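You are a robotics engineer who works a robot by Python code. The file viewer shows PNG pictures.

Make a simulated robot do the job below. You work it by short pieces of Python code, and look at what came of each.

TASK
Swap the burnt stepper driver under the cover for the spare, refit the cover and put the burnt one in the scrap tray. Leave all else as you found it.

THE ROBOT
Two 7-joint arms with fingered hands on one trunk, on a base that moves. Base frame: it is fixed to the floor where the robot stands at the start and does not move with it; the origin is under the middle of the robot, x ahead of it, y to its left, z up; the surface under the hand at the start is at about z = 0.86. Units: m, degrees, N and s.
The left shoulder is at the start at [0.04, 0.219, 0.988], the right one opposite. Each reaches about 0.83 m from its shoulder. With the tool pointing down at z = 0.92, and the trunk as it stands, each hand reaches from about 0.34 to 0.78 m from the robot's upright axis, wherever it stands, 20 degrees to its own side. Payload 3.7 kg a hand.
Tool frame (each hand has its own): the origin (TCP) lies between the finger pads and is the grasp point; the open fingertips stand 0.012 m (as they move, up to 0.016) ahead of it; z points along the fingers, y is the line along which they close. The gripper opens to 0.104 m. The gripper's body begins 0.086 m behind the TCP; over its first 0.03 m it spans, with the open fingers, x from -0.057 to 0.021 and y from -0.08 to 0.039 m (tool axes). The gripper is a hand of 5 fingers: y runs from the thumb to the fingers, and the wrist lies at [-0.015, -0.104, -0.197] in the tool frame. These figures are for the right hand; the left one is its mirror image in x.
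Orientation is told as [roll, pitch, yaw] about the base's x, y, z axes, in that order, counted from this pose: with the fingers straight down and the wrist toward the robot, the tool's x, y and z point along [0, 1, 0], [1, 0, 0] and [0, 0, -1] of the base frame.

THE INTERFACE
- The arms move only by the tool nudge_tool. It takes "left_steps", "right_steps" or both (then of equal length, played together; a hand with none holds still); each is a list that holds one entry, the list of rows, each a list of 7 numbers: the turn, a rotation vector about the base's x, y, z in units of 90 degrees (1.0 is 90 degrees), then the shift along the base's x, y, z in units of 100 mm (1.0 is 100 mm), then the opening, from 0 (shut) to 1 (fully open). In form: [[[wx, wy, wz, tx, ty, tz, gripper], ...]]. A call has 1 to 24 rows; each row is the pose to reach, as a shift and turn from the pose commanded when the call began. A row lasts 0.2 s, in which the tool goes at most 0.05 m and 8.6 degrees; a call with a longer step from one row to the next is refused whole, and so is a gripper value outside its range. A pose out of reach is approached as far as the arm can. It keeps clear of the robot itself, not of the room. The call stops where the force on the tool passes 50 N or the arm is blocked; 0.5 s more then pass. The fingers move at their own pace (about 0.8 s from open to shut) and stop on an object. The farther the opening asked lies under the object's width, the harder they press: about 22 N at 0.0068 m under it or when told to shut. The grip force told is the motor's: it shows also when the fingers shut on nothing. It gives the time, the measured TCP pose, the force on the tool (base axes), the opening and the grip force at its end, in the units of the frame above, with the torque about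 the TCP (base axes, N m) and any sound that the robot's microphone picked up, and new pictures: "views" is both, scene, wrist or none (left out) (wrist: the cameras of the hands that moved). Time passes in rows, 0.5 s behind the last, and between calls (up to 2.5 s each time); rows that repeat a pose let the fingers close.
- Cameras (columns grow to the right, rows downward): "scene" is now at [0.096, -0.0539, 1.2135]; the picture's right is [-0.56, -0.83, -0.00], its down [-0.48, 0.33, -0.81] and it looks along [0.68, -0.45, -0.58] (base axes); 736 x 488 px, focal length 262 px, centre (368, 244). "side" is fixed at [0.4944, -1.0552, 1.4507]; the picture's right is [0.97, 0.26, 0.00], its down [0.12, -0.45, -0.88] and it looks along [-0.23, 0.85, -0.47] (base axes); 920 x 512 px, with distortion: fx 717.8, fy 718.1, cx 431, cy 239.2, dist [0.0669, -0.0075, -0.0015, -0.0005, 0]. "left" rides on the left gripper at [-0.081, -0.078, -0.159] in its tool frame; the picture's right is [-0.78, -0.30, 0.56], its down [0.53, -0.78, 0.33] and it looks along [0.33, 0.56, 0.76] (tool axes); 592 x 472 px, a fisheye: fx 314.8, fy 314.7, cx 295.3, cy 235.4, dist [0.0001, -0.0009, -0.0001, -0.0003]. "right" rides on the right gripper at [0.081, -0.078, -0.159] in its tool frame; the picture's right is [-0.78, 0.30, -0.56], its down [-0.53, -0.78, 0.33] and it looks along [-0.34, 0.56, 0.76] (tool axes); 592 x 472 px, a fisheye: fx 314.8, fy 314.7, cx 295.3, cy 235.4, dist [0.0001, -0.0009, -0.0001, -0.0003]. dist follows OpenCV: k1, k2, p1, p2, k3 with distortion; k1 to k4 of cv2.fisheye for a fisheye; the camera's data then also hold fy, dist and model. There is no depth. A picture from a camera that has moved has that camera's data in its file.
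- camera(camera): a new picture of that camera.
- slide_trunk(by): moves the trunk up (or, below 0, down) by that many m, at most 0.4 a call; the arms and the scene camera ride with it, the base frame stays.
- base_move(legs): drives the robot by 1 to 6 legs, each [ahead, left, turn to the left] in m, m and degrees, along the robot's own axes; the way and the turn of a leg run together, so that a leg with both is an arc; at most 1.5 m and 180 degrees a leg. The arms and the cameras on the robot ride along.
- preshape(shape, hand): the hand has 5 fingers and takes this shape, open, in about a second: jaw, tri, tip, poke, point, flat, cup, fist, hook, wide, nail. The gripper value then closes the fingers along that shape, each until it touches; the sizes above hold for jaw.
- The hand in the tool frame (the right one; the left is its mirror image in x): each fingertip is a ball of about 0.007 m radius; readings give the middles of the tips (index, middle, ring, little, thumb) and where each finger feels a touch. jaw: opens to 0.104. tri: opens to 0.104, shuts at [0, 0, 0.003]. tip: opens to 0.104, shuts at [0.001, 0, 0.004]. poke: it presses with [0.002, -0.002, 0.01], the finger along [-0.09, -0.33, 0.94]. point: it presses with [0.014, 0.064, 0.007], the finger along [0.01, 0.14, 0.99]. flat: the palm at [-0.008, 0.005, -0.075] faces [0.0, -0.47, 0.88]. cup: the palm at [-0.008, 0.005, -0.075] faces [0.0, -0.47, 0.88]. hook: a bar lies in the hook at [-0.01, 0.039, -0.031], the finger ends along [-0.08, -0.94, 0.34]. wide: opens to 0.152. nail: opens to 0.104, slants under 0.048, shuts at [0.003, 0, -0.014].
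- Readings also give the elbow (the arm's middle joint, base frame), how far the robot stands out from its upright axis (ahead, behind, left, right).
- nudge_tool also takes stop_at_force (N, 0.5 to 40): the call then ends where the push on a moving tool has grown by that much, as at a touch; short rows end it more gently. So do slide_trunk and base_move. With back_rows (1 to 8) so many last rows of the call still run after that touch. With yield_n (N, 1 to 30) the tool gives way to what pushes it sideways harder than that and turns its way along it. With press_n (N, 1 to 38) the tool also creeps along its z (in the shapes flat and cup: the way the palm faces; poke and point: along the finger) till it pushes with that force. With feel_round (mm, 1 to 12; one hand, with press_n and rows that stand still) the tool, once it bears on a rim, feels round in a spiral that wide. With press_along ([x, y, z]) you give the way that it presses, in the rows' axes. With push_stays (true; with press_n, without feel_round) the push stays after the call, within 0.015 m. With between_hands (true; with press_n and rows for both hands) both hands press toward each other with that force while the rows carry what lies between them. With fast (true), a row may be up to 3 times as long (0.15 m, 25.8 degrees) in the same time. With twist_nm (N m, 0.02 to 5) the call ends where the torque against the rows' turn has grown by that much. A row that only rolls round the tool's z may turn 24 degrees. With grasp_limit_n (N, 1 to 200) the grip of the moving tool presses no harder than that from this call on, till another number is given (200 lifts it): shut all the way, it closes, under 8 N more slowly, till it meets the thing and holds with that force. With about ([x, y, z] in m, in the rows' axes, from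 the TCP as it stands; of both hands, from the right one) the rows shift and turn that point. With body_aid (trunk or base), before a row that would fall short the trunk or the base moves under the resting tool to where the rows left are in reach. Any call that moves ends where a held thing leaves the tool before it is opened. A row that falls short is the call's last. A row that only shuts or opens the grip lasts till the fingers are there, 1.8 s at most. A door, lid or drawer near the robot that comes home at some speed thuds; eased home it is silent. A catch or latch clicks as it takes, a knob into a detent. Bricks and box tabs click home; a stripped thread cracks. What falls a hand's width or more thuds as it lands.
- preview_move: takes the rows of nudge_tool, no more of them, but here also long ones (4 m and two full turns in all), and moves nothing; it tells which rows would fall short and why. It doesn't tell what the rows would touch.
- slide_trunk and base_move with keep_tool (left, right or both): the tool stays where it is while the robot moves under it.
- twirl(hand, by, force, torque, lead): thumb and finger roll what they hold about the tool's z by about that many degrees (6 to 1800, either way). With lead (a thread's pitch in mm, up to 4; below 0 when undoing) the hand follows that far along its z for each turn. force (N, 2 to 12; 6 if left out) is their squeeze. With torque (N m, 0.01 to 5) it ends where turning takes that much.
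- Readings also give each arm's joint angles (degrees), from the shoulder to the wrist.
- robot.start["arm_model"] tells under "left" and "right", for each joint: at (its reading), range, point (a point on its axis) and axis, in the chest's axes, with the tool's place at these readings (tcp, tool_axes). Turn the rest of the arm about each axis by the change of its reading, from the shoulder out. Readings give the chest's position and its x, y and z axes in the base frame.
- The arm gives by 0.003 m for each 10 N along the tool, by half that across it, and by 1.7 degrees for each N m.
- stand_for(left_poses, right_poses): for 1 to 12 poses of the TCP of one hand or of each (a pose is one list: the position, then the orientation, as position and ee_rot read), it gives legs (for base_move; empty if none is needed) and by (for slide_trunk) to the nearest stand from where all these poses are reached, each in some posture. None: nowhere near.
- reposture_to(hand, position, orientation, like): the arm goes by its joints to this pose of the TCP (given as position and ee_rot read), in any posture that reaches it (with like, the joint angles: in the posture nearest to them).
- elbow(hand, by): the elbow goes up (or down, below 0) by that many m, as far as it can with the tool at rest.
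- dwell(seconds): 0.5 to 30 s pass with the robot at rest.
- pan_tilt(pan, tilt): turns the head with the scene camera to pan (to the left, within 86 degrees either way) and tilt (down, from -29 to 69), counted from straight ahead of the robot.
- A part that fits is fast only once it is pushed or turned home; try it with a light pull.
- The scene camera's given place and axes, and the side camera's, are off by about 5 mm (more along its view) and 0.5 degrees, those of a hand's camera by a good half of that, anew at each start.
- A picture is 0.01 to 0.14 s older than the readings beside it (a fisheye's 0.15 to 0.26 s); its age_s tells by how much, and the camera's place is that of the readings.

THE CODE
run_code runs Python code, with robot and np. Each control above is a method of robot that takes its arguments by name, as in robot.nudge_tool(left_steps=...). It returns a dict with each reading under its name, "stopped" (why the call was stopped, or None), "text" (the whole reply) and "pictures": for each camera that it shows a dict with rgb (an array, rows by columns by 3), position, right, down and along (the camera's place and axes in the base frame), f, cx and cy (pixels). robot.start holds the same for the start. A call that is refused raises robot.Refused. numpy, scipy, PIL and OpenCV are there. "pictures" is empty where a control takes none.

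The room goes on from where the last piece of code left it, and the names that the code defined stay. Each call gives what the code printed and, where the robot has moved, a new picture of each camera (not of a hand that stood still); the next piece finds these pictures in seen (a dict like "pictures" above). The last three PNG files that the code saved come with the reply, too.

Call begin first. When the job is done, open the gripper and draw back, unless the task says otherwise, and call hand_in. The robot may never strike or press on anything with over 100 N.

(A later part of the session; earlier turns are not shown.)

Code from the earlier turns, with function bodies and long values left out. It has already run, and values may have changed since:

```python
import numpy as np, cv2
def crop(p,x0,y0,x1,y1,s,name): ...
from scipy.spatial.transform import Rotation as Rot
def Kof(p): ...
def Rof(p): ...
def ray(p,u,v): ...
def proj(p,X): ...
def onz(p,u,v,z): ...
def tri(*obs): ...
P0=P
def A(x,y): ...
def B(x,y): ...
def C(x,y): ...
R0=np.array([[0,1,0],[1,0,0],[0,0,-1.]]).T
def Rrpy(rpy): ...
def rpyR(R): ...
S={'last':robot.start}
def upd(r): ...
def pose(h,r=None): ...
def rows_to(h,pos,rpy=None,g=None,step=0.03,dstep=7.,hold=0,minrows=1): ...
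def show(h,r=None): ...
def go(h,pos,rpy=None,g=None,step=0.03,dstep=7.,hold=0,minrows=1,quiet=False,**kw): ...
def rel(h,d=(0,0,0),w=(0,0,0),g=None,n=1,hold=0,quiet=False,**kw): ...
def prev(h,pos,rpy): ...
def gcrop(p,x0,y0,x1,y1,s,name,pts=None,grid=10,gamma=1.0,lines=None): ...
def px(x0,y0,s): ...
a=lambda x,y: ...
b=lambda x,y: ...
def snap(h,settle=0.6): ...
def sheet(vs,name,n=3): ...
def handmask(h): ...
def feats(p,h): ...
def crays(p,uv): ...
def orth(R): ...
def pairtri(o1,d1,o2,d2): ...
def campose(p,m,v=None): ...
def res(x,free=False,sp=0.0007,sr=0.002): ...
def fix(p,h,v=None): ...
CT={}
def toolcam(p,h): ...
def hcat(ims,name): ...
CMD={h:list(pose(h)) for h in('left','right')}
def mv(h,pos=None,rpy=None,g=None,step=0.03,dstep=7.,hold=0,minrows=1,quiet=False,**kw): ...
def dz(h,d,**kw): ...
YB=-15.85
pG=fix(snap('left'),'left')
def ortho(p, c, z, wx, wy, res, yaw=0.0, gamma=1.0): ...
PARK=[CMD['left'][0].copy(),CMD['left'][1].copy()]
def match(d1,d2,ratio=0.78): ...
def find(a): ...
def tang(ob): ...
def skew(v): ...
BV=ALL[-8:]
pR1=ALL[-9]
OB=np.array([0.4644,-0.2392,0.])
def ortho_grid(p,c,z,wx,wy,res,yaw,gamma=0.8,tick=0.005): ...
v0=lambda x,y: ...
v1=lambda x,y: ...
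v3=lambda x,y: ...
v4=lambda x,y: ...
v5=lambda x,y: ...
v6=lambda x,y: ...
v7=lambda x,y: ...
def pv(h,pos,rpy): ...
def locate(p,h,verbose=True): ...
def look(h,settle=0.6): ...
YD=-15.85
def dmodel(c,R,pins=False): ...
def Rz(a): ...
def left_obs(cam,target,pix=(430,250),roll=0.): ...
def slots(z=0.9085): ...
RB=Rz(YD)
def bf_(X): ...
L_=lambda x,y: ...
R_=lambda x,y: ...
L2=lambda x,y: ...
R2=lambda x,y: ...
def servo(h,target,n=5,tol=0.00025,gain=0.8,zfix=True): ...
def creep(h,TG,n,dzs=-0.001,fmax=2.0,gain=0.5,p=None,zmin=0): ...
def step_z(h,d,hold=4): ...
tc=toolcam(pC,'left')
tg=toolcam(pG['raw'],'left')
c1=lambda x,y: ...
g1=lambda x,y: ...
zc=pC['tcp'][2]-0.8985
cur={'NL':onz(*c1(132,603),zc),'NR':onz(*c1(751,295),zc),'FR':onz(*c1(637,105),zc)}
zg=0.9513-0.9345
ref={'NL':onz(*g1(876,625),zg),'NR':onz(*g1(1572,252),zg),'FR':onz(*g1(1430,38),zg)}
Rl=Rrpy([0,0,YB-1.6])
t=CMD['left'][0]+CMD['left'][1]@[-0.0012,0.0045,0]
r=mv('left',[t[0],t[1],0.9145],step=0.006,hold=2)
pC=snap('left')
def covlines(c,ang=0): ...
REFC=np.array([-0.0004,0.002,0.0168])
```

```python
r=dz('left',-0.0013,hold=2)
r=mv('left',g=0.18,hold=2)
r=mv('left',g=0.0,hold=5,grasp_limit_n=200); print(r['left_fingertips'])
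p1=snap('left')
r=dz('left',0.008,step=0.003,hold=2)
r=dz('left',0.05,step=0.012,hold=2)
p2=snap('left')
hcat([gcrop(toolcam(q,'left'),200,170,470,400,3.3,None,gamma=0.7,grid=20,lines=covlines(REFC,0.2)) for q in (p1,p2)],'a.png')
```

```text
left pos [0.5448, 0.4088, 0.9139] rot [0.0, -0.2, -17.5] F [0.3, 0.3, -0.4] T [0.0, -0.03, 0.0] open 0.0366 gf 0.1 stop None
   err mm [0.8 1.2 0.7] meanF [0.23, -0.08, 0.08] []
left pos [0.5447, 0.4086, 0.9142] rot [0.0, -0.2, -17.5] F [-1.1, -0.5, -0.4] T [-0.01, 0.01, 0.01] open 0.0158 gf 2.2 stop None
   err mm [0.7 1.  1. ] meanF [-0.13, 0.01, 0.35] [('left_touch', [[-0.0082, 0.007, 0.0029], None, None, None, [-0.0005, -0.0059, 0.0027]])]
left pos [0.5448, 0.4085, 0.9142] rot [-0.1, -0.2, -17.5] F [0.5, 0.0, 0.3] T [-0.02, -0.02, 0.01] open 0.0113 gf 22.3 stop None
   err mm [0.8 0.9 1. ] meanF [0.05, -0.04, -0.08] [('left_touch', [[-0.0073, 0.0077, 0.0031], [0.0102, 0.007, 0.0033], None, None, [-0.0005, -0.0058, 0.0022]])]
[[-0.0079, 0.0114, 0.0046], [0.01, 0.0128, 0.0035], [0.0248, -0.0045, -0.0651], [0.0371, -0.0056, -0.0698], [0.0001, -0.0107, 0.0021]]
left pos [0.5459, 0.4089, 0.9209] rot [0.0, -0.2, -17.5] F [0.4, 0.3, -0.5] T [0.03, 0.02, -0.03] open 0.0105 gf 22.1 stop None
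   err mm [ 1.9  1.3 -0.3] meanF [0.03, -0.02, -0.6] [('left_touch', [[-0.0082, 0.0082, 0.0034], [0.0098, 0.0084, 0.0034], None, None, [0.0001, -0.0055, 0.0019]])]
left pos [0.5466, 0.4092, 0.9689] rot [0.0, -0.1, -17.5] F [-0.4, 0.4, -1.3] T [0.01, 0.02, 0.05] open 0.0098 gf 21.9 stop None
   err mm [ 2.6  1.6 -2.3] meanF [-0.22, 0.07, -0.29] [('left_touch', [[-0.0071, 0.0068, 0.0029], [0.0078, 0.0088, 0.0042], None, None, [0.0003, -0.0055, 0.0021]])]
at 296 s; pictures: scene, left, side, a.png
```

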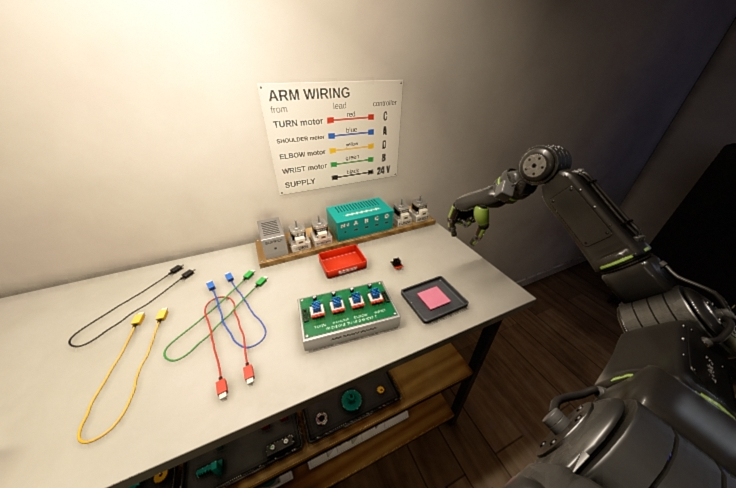

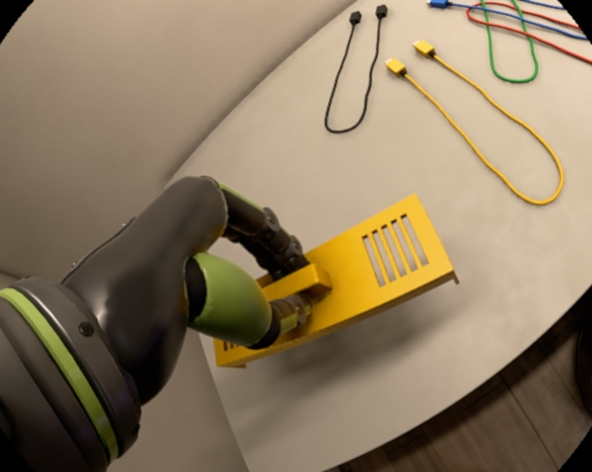

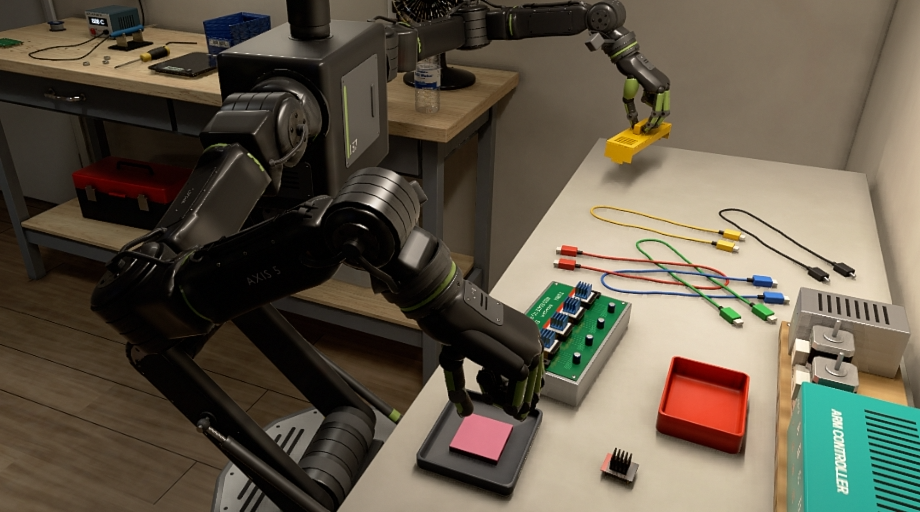

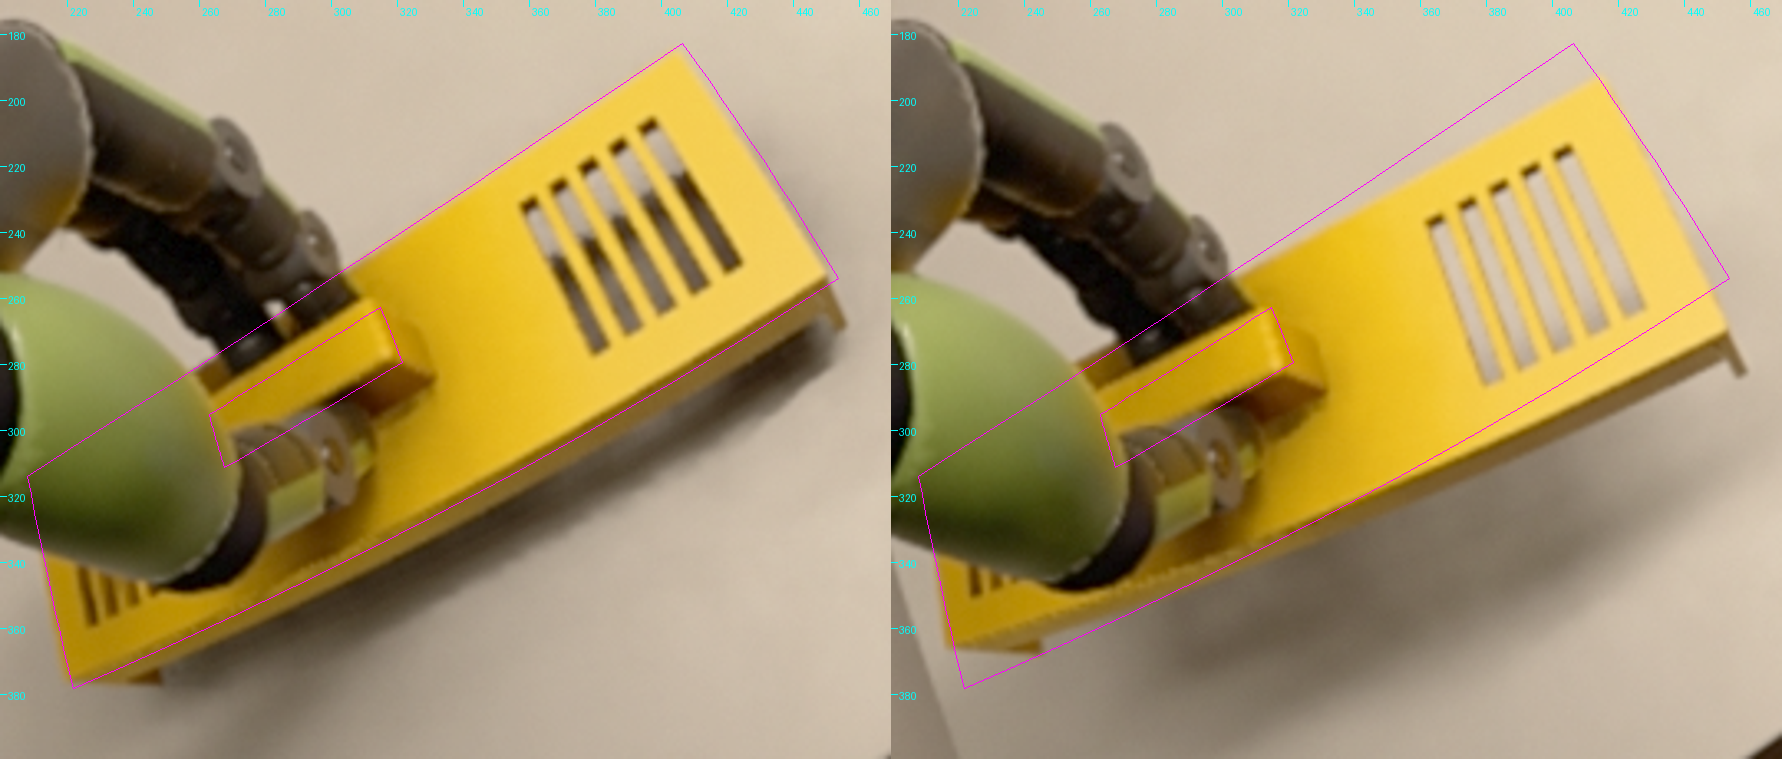

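```python
r=upd(robot.dwell(seconds=3)); print(r['left_fingertips'],r['left_touch'],r['left_opening'])
p3=snap('left')
hcat([gcrop(toolcam(q,'left'),200,170,470,400,3.3,None,gamma=0.7,grid=20,lines=covlines(REFC,0.2)) for q in (p2,p3)],'a.png')
```

```text
[[-0.0084, 0.0118, 0.0042], [0.0085, 0.0135, 0.0038], [0.0248, -0.0045, -0.0651], [0.0371, -0.0056, -0.0698], [0.0002, -0.0103, 0.0015]] [[-0.0072, 0.0067, 0.0043], [0.0092, 0.0078, 0.0043], None, None, [0.0, -0.0065, 0.0024]] 0.0101
at 300 s; pictures: scene, side, a.png
```

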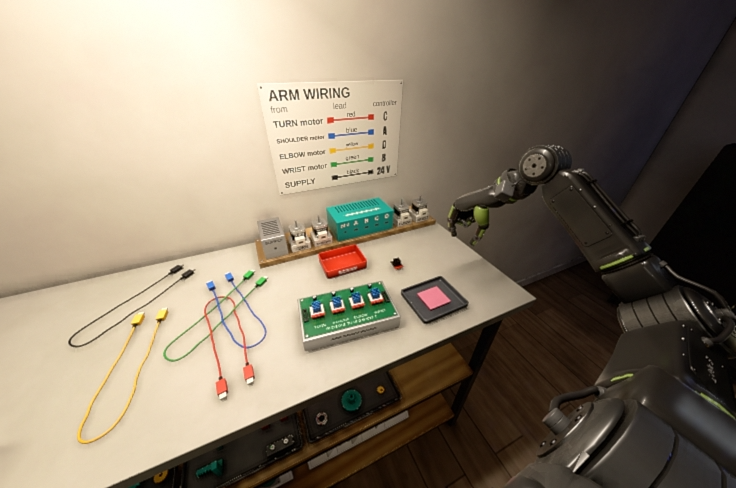

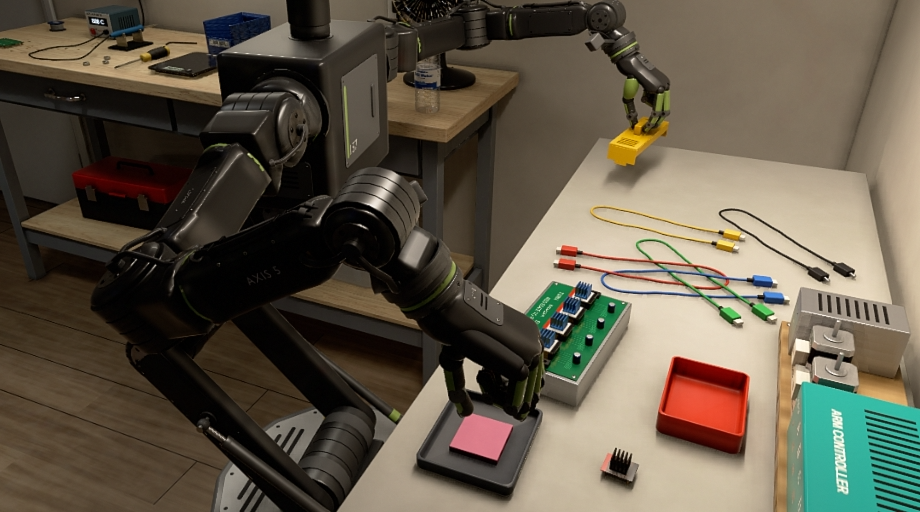

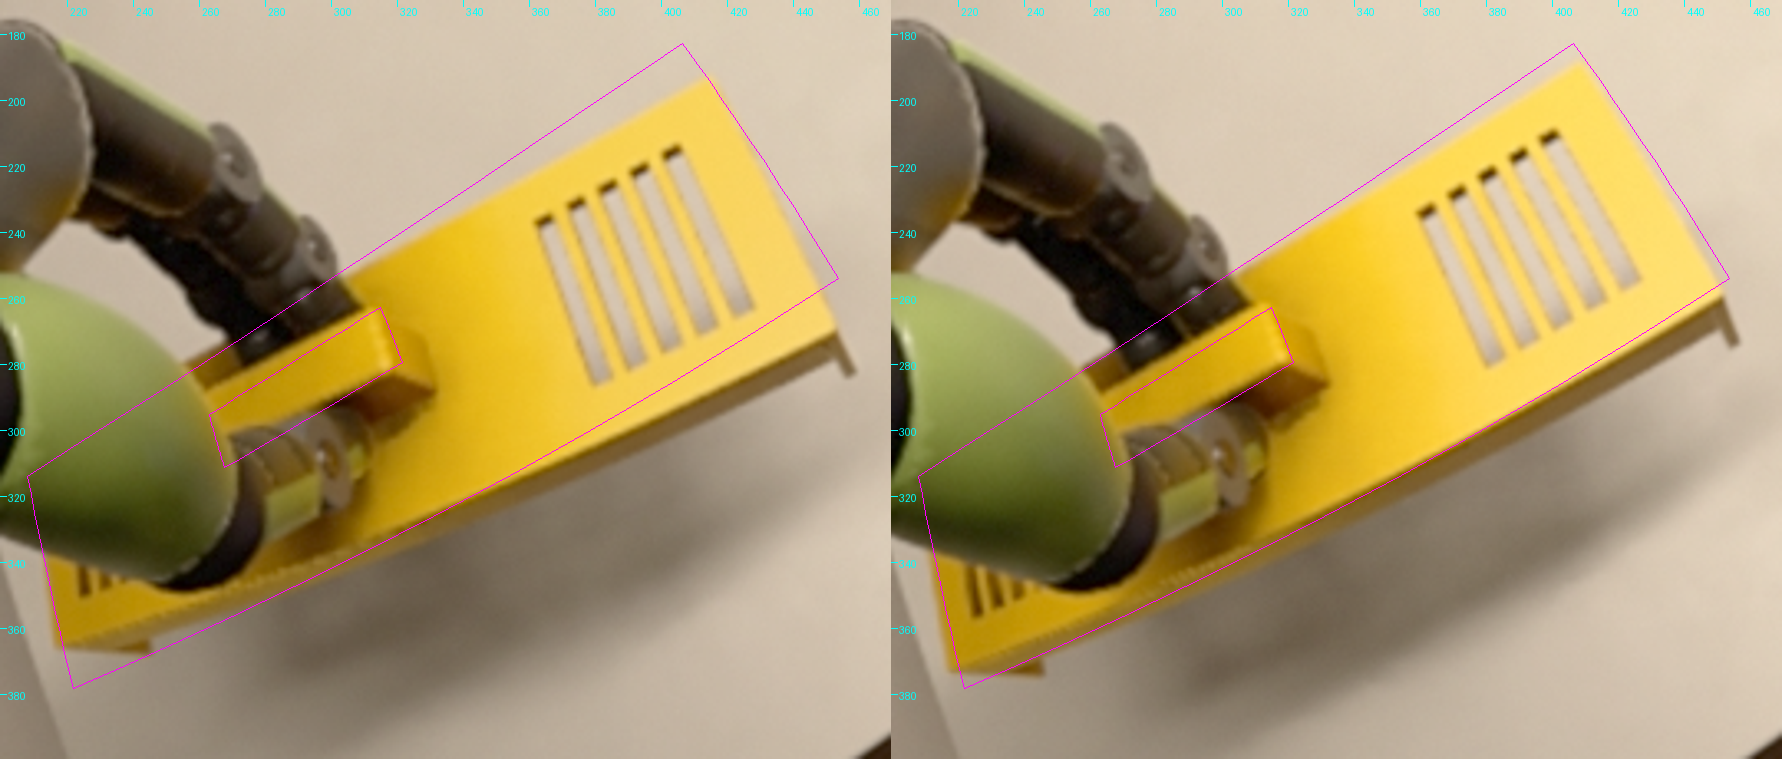

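```python
def yel(p):
    a=p['rgb'].astype(np.float32); s=(np.minimum(a[...,0],a[...,1]*1.35)-a[...,2])/(a.max(2)+8)
    return np.clip((s-0.3)/0.35,0,1)
# slit geometry from the first grip
def slit_pts(p):
    y=yel(p); m=(y<0.5).astype(np.uint8); n,lab,st,ce=cv2.connectedComponentsWithStats(m,connectivity=4)
    return [(ce[i].round(2),st[i,4]) for i in range(1,n) if 60<st[i,4]<500 and 340<ce[i,0]<440 and 190<ce[i,1]<300]
def corner(p,d,box):
    y=yel(p); x0,y0,x1,y1=box; z=cv2.resize(y[y0:y1,x0:x1],None,fx=4,fy=4,interpolation=cv2.INTER_CUBIC)
    vv_,uu=np.nonzero(z>0.5); k=np.argmax(uu*d[0]+vv_*d[1]); return np.array([x0+(uu[k]+.5)/4-.5,y0+(vv_[k]+.5)/4-.5])
for k in range(6):
    q=snap('left',1.0); print(corner(q,(0.2,-1),(380,170,440,210)),corner(q,(-0.8,1),(205,350,235,390)),S['last']['left_fingertips'][:2],S['last']['left_opening'])
```

```text
[408.625 188.625] [217.375 373.125] [[-0.0084, 0.0118, 0.0042], [0.0085, 0.0123, 0.0028]] 0.0101
[408.625 188.625] [217.375 373.125] [[-0.0084, 0.0118, 0.0042], [0.0085, 0.0123, 0.0028]] 0.0101
[408.625 188.625] [217.375 373.125] [[-0.0084, 0.0118, 0.0042], [0.0085, 0.0123, 0.0028]] 0.0101
[409.625 189.625] [217.125 372.125] [[-0.0084, 0.0118, 0.0042], [0.0085, 0.0123, 0.0028]] 0.0101
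[409.625 189.625] [216.875 371.875] [[-0.0084, 0.0118, 0.0042], [0.0085, 0.0123, 0.0028]] 0.0101
[409.125 189.375] [217.125 372.125] [[-0.0084, 0.0118, 0.0042], [0.0085, 0.0123, 0.0028]] 0.0101
at 306 s; pictures: scene, side
```

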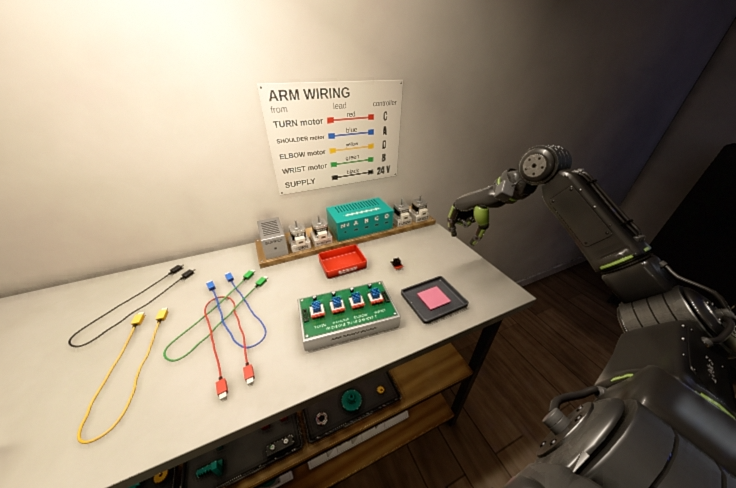

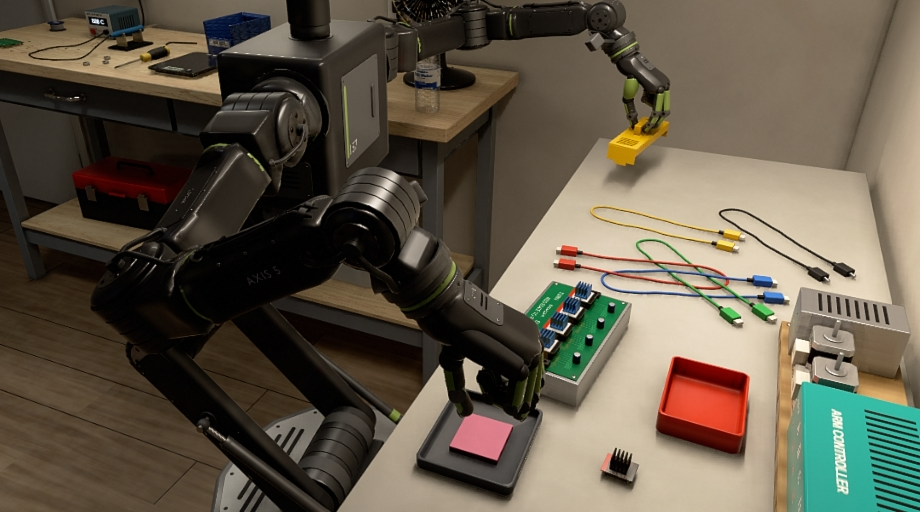

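```python
r=mv('left',[0.53,0.38,1.02],step=0.015)
r=mv('left',[0.48,0.0,1.03],[0,0,YB],step=0.02)
print(corner(snap('left'),(0.2,-1),(380,170,440,210)))
r=mv('left',[0.464,-0.239,1.02],step=0.02)
r=mv('left',[0.464,-0.239,0.99],step=0.01,hold=2); print(r['left_joint angles'])
pl=look('left'); print(corner(pl,(0.2,-1),(380,170,440,210)),corner(pl,(-0.8,1),(205,350,235,390)), pl['position'])
gcrop(toolcam(pl,'left'),200,160,500,420,4,'a.png',gamma=0.7,grid=20,lines=covlines(REFC,0.2))
def right_obs(cam,target,pix,roll=0.):
    dcam=crays(P0['right'],[pix])[0]; dt=CT['right'][1]@dcam
    dw=np.array(target)-cam; dw/=np.linalg.norm(dw)
    Rb=Rot.align_vectors([dw],[R0@dt])[0].as_matrix()@R0
    R=Rot.from_rotvec(dw*roll,degrees=True).as_matrix()@Rb
    return np.array(cam)-R@CT['right'][0],R
for cam,pix,roll in (([0.36,-0.50,1.02],(90,240),-30),([0.36,-0.50,1.02],(90,240),-50),([0.40,-0.53,1.03],(90,240),-50),([0.27,-0.38,0.99],(90,240),-25),([0.30,-0.45,1.0],(90,240),-30)):
    ps,R=right_obs(np.array(cam),[0.44,-0.32,0.91],pix,roll)
    print(cam,roll,ps.round(3),rpyR(R).round(0),'wrist',(ps+R@[-0.015,-0.104,-0.197]).round(3))
    print('    ',robot.preview_move(right_steps=[rows_to('right',ps,R,step=0.04,dstep=8)])['text'].split('\n')[0])
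```

```text
left pos [0.5303, 0.3815, 1.0201] rot [-0.2, -0.1, -17.4] F [0.0, -0.2, -1.6] T [0.0, 0.01, 0.01] open 0.0113 gf 22.1 stop None
   err mm [0.3 1.5 0.1] meanF None [('left_touch', [[-0.0081, 0.0068, 0.0031], [0.009, 0.0074, 0.0034], None, None, [0.0001, -0.0068, 0.0022]])]
left pos [0.4824, -0.0003, 1.0318] rot [0.0, -0.3, -15.9] F [-0.5, 0.2, -0.7] T [-0.02, -0.02, 0.0] open 0.0113 gf 22.1 stop None
   err mm [ 2.4 -0.3  1.8] meanF None [('left_touch', [[-0.0078, 0.0084, 0.0031], [0.0093, 0.0081, 0.0021], None, None, [0.0, -0.0057, 0.0025]])]
[409.125 188.875]
left pos [0.4636, -0.2417, 1.0192] rot [0.0, -0.2, -15.9] F [-0.4, 0.0, -0.1] T [0.0, -0.01, -0.01] open 0.0113 gf 21.5 stop None
   err mm [-0.4 -2.7 -0.8] meanF None [('left_touch', [[-0.0082, 0.0076, 0.0027], [0.0086, 0.0075, 0.0034], None, None, [-0.0004, -0.0057, 0.0021]])]
left pos [0.4651, -0.2402, 0.9901] rot [-0.1, -0.3, -15.9] F [0.9, -0.8, -0.7] T [-0.03, 0.01, 0.02] open 0.0114 gf 22.4 stop None
   err mm [ 1.1 -1.2  0.1] meanF [0.26, 0.44, -1.07] [('left_touch', [[-0.0084, 0.0084, 0.0028], [0.009, 0.007, 0.0023], None, None, [0.0003, -0.0051, 0.0025]])]
[100.7, -18.7, -90.0, 67.8, 65.0, -78.8, 74.2]
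left located: inliers 230 / 276 shift [-1.1  0.   0.1] TCP [ 0.464  -0.2392  0.9906] [ -0.05  -0.26 -15.9 ] | vs cmd [-0.  -0.2  0.6]
[408.375 186.375] [220.375 372.125] [ 0.3616 -0.2984  1.1486]
[0.36, -0.5, 1.02] -30 [ 0.519 -0.434  0.919] [ 24. -36.  26.] wrist [ 0.392 -0.6    0.998]
     every row is in reach
[0.36, -0.5, 1.02] -50 [ 0.529 -0.416  0.956] [  4. -45.  49.] wrist [ 0.411 -0.594  1.022]
     every row is in reach
[0.4, -0.53, 1.03] -50 [ 0.544 -0.422  0.945] [ 16. -40.  48.] wrist [ 0.462 -0.616  1.018]
     every row is in reach
[0.27, -0.38, 0.99] -25 [ 0.46  -0.433  0.964] [-12. -52.  20.] wrist [ 0.246 -0.483  1.005]
     every row is in reach
[0.3, -0.45, 1.0] -30 [ 0.491 -0.437  0.945] [  7. -48.  23.] wrist [ 0.309 -0.557  0.997]
     every row is in reach
at 317 s; pictures: scene, left, side, a.png
```

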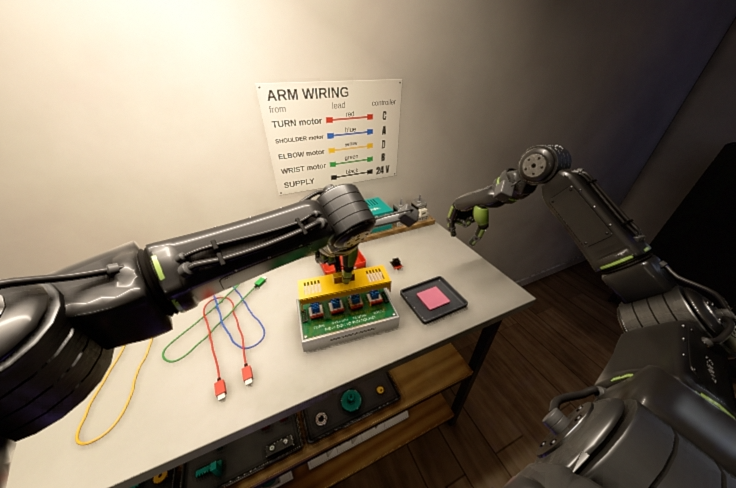

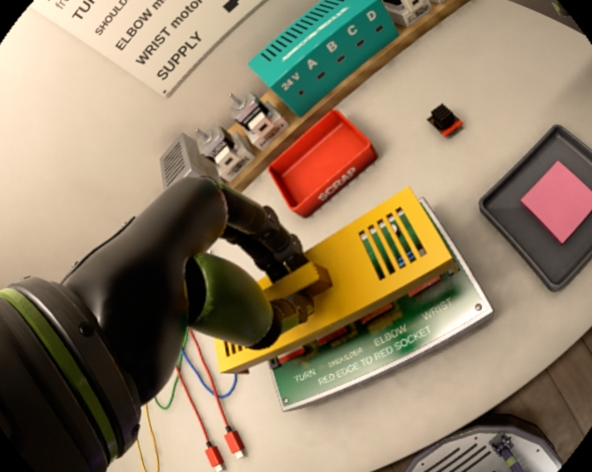

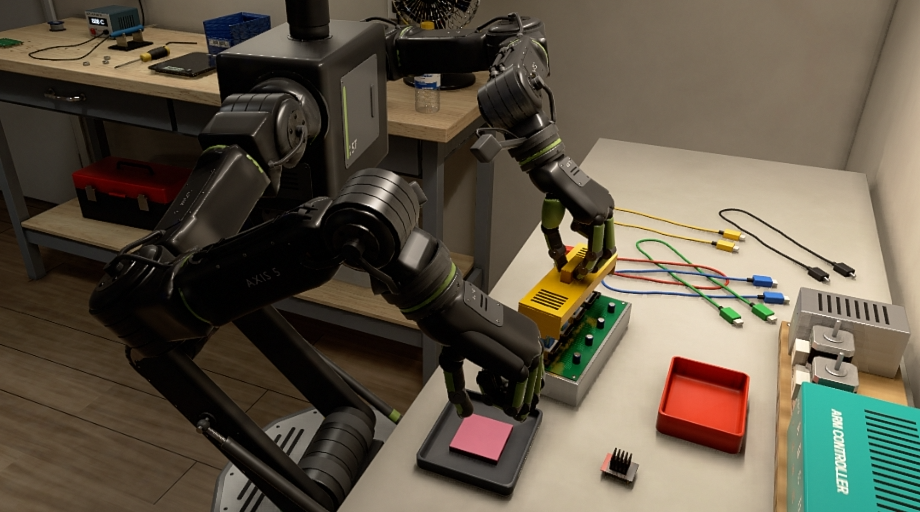

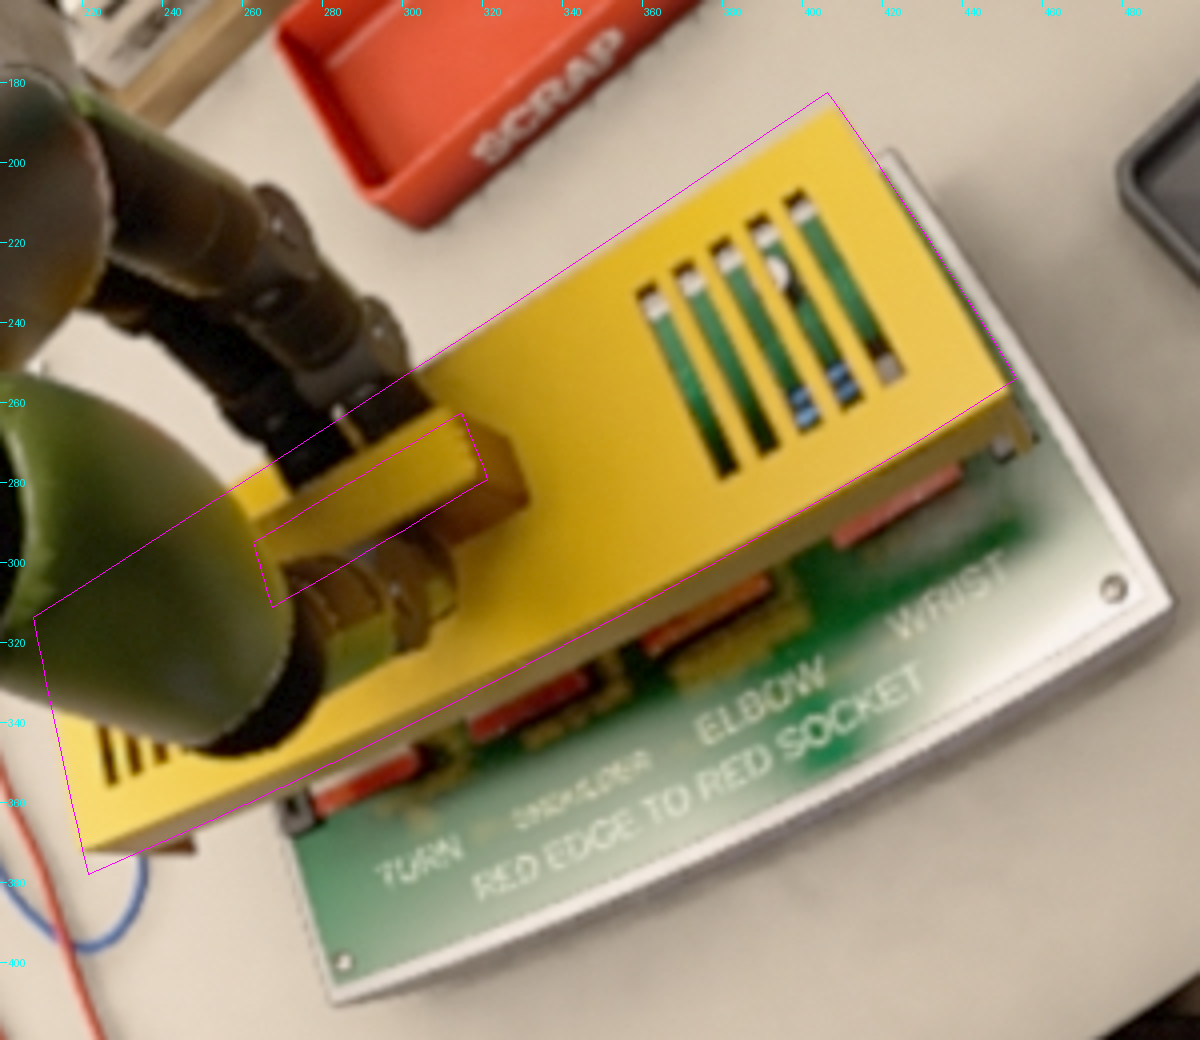

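```python
r=mv('right',[0.46,-0.52,1.02],[-5,-50,22],step=0.015,dstep=5); print(r['right_joint angles'],r['right_elbow'])
r=mv('right',[0.47,-0.445,0.975],step=0.01,stop_at_force=6); print(r['right_joint angles'],r['right_elbow'])
r=mv('left',[0.464,-0.239,0.972],step=0.006,hold=2)
pl=look('left'); pr=look('right')
gcrop(pr,10,90,230,330,5.5,'a.png',gamma=0.7,grid=20)
gcrop(pl,200,160,500,420,4.5,'b.png',gamma=0.7,grid=20)
```

```text
right pos [0.4602, -0.5195, 1.0205] rot [-4.6, -50.1, 21.6] F [-0.6, 0.4, -0.5] T [0.03, 0.0, -0.01] open 0.0354 gf 0.1 stop None
   err mm [0.2 0.5 0.5] meanF None []
[7.0, 40.2, 48.8, 96.2, 92.0, -68.6, -48.0] [0.0815, -0.4349, 0.897]
right pos [0.4706, -0.445, 0.9753] rot [-4.5, -49.8, 21.7] F [0.4, -0.6, 0.3] T [-0.02, -0.02, 0.0] open 0.0354 gf 0.2 stop None
   err mm [0.6 0.  0.3] meanF None []
[2.4, 29.5, 43.5, 108.1, 84.8, -62.0, -46.0] [0.0627, -0.3894, 0.8586]
left pos [0.4654, -0.2388, 0.9712] rot [0.0, -0.3, -15.9] F [-0.4, 1.2, -0.5] T [-0.06, 0.04, -0.01] open 0.0112 gf 21.8 stop None
   err mm [ 1.4  0.2 -0.8] meanF [0.14, -0.25, -0.86] [('left_touch', [[-0.0077, 0.0083, 0.0022], [0.0089, 0.007, 0.0041], None, None, [0.0002, -0.0062, 0.0018]])]
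left located: inliers 207 / 261 shift [-0.9  0.6  1.7] TCP [ 0.4647 -0.238   0.9733] [ -0.02  -0.24 -15.87] | vs cmd [0.7 1.  1.3]
right located: inliers 181 / 229 shift [0.8 1.7 1.1] TCP [ 0.4711 -0.4447  0.9757] [ -4.53 -49.91  21.57] | vs cmd [1.1 0.3 0.7]
at 326 s; pictures: scene, right, left, side, a.png, b.png
```

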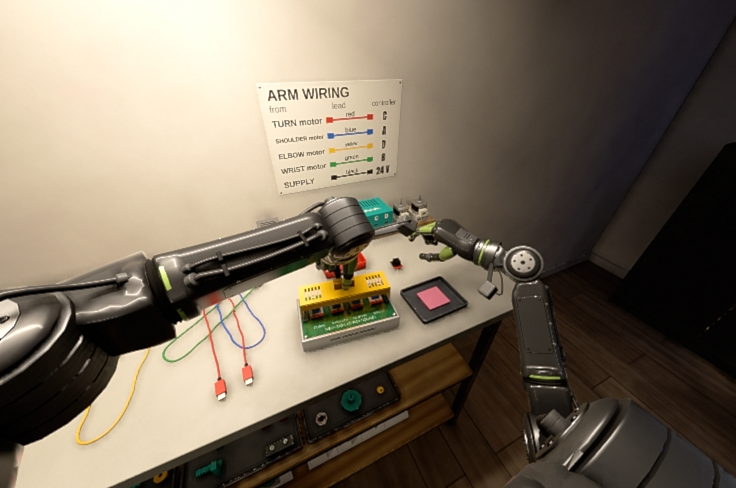

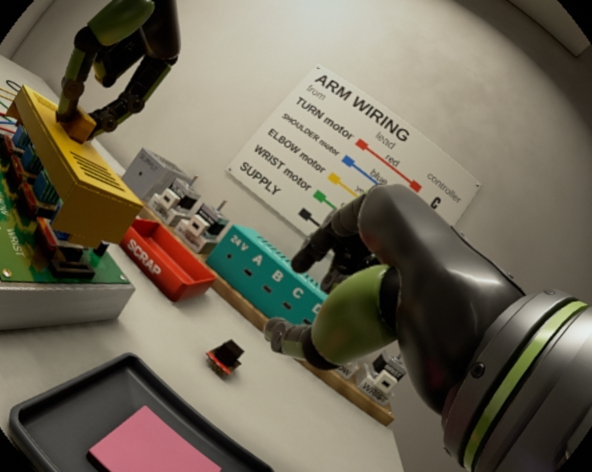

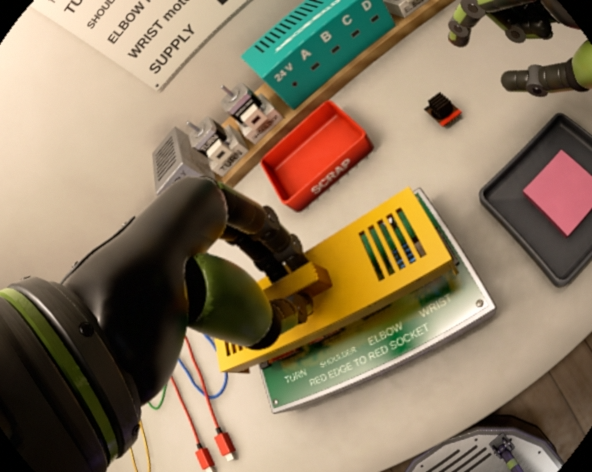

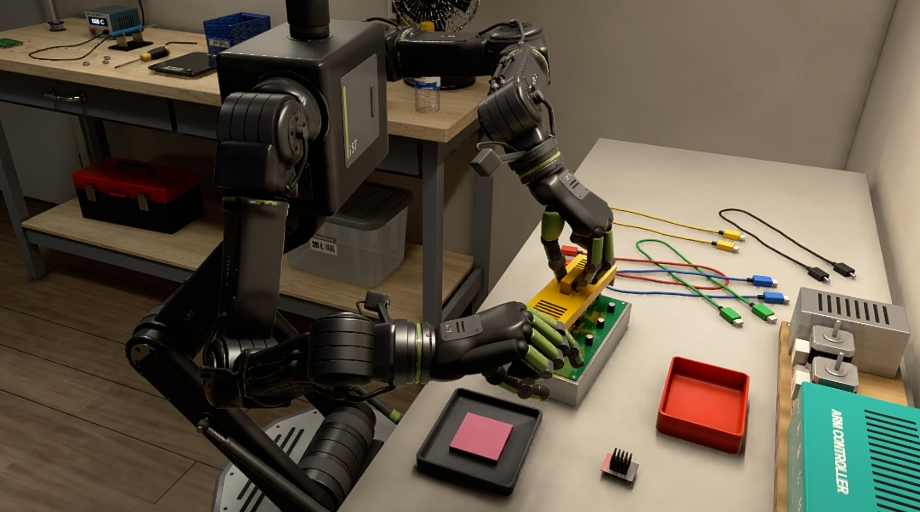

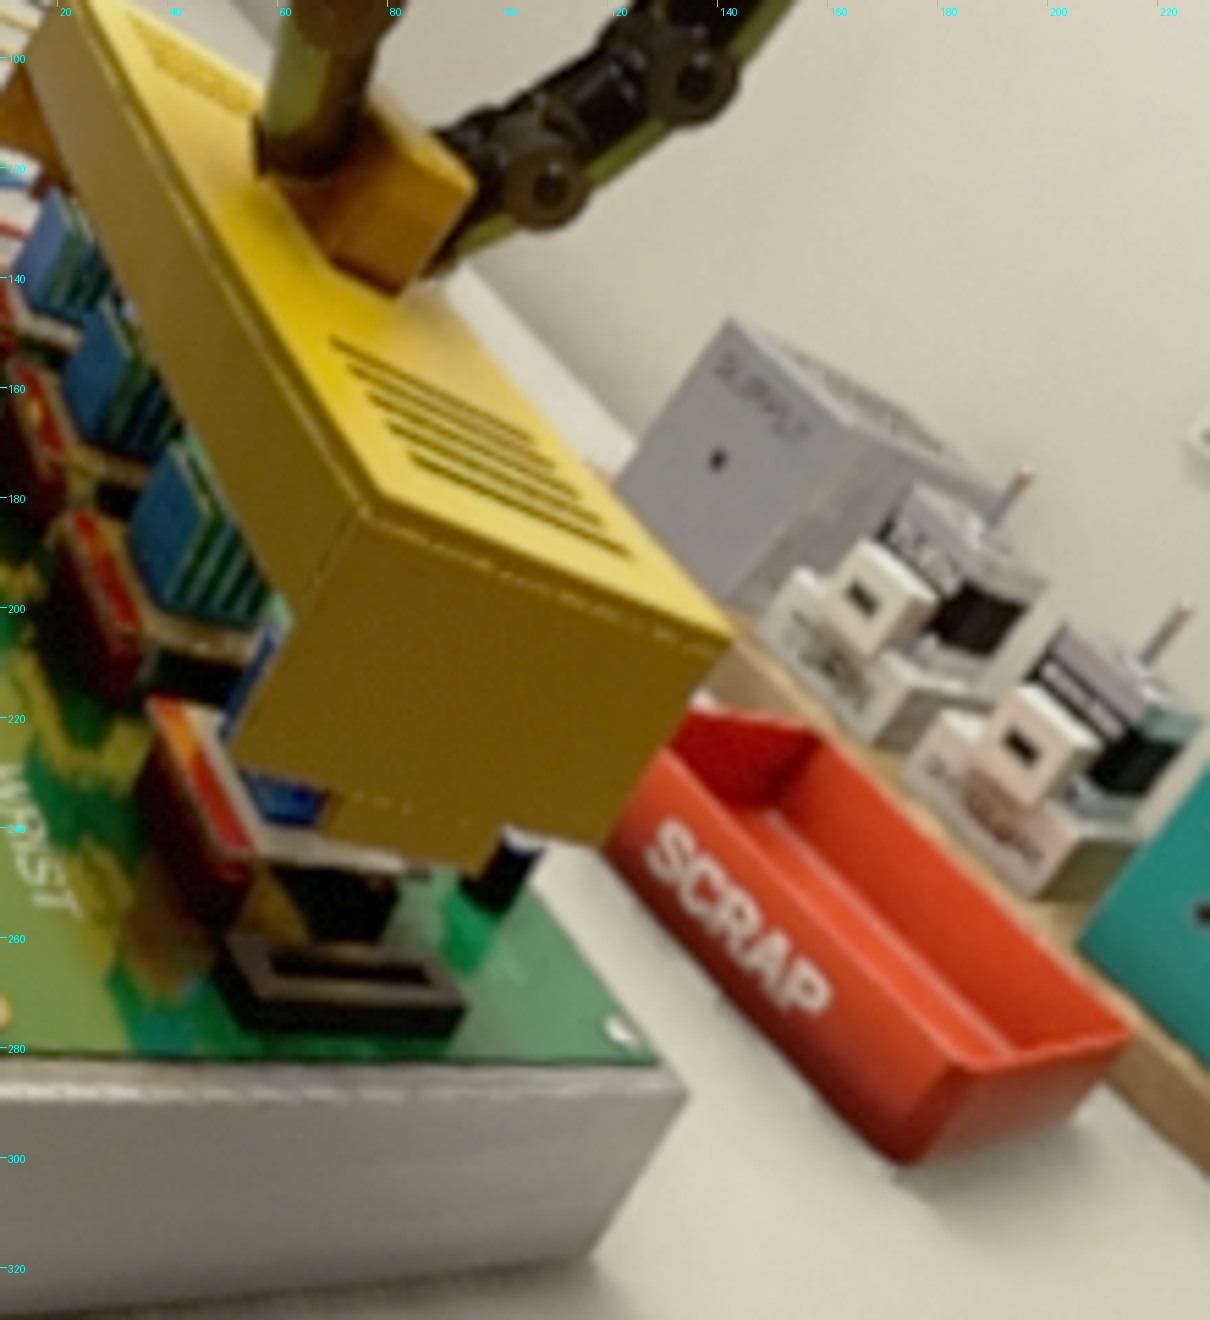

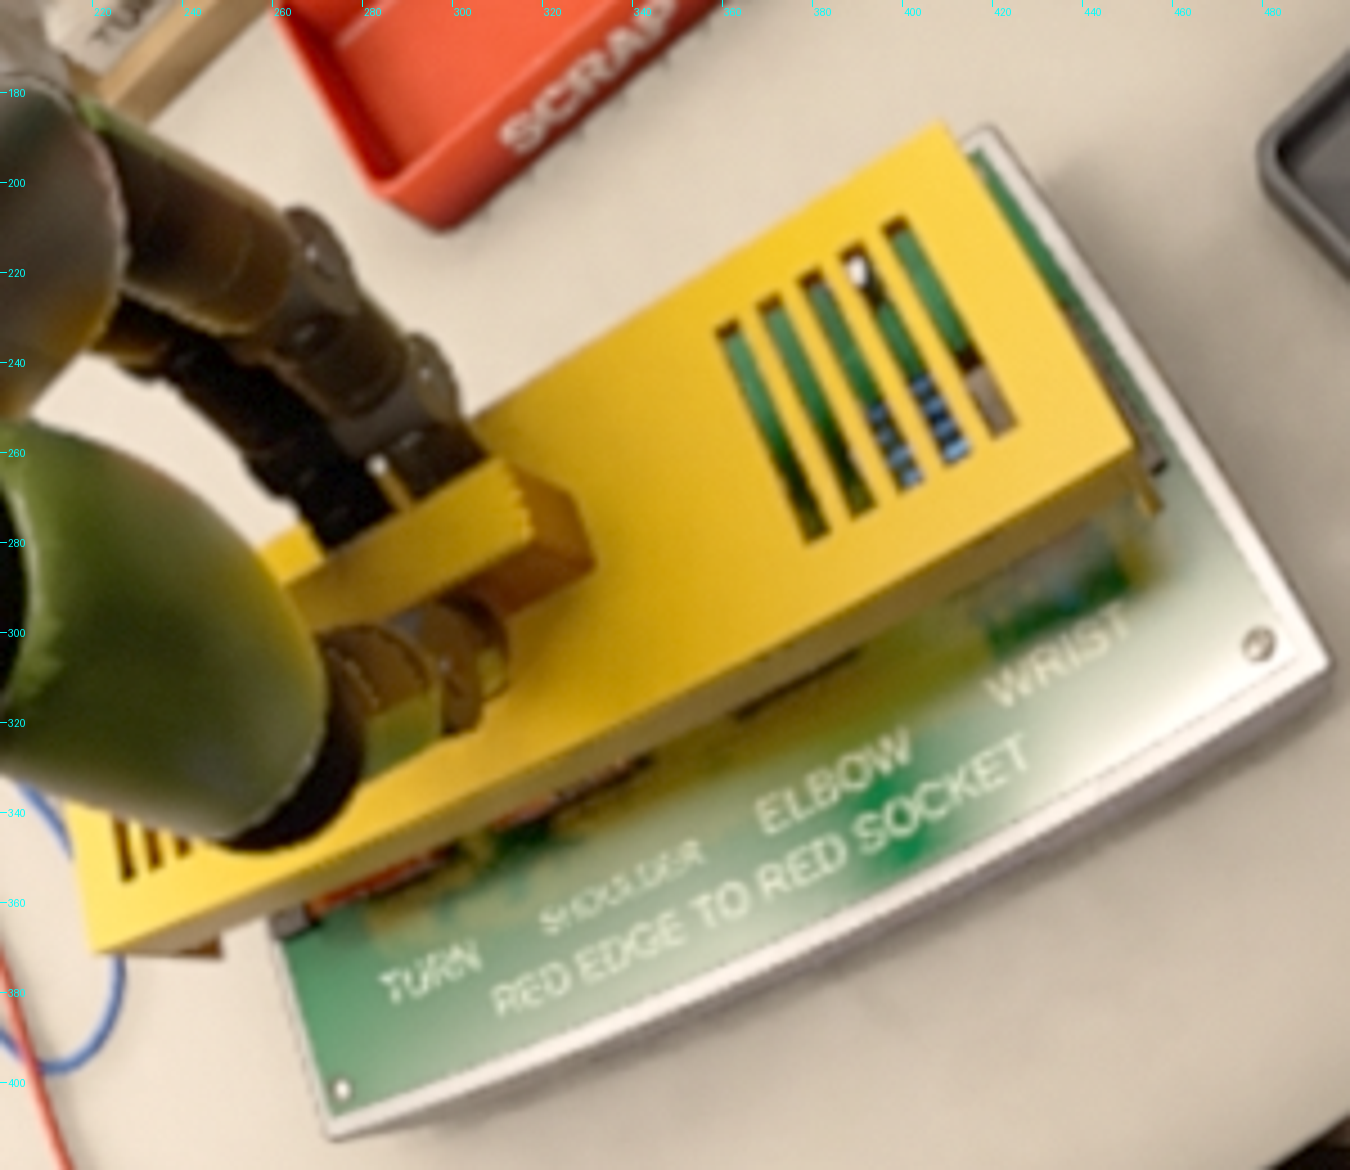

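```python
gcrop(pr,0,60,100,160,9,'a.png',gamma=0.7)
SLR=OB+RB@[0,-0.0925,0]; SLL=OB+RB@[0,0.0925,0]
def slotims(z):
    ims=[ortho_grid(q,c,z,0.05,0.03,0.0001,YD,gamma=0.6) for c,qs in ((SLL,(pR1,BV[1],BV[3])),(SLR,(pR1,BV[1],BV[6]))) for q in qs]
    return ims
hcat(slotims(0.905),'b.png')
```

```text
at 326 s; pictures: a.png, b.png
```

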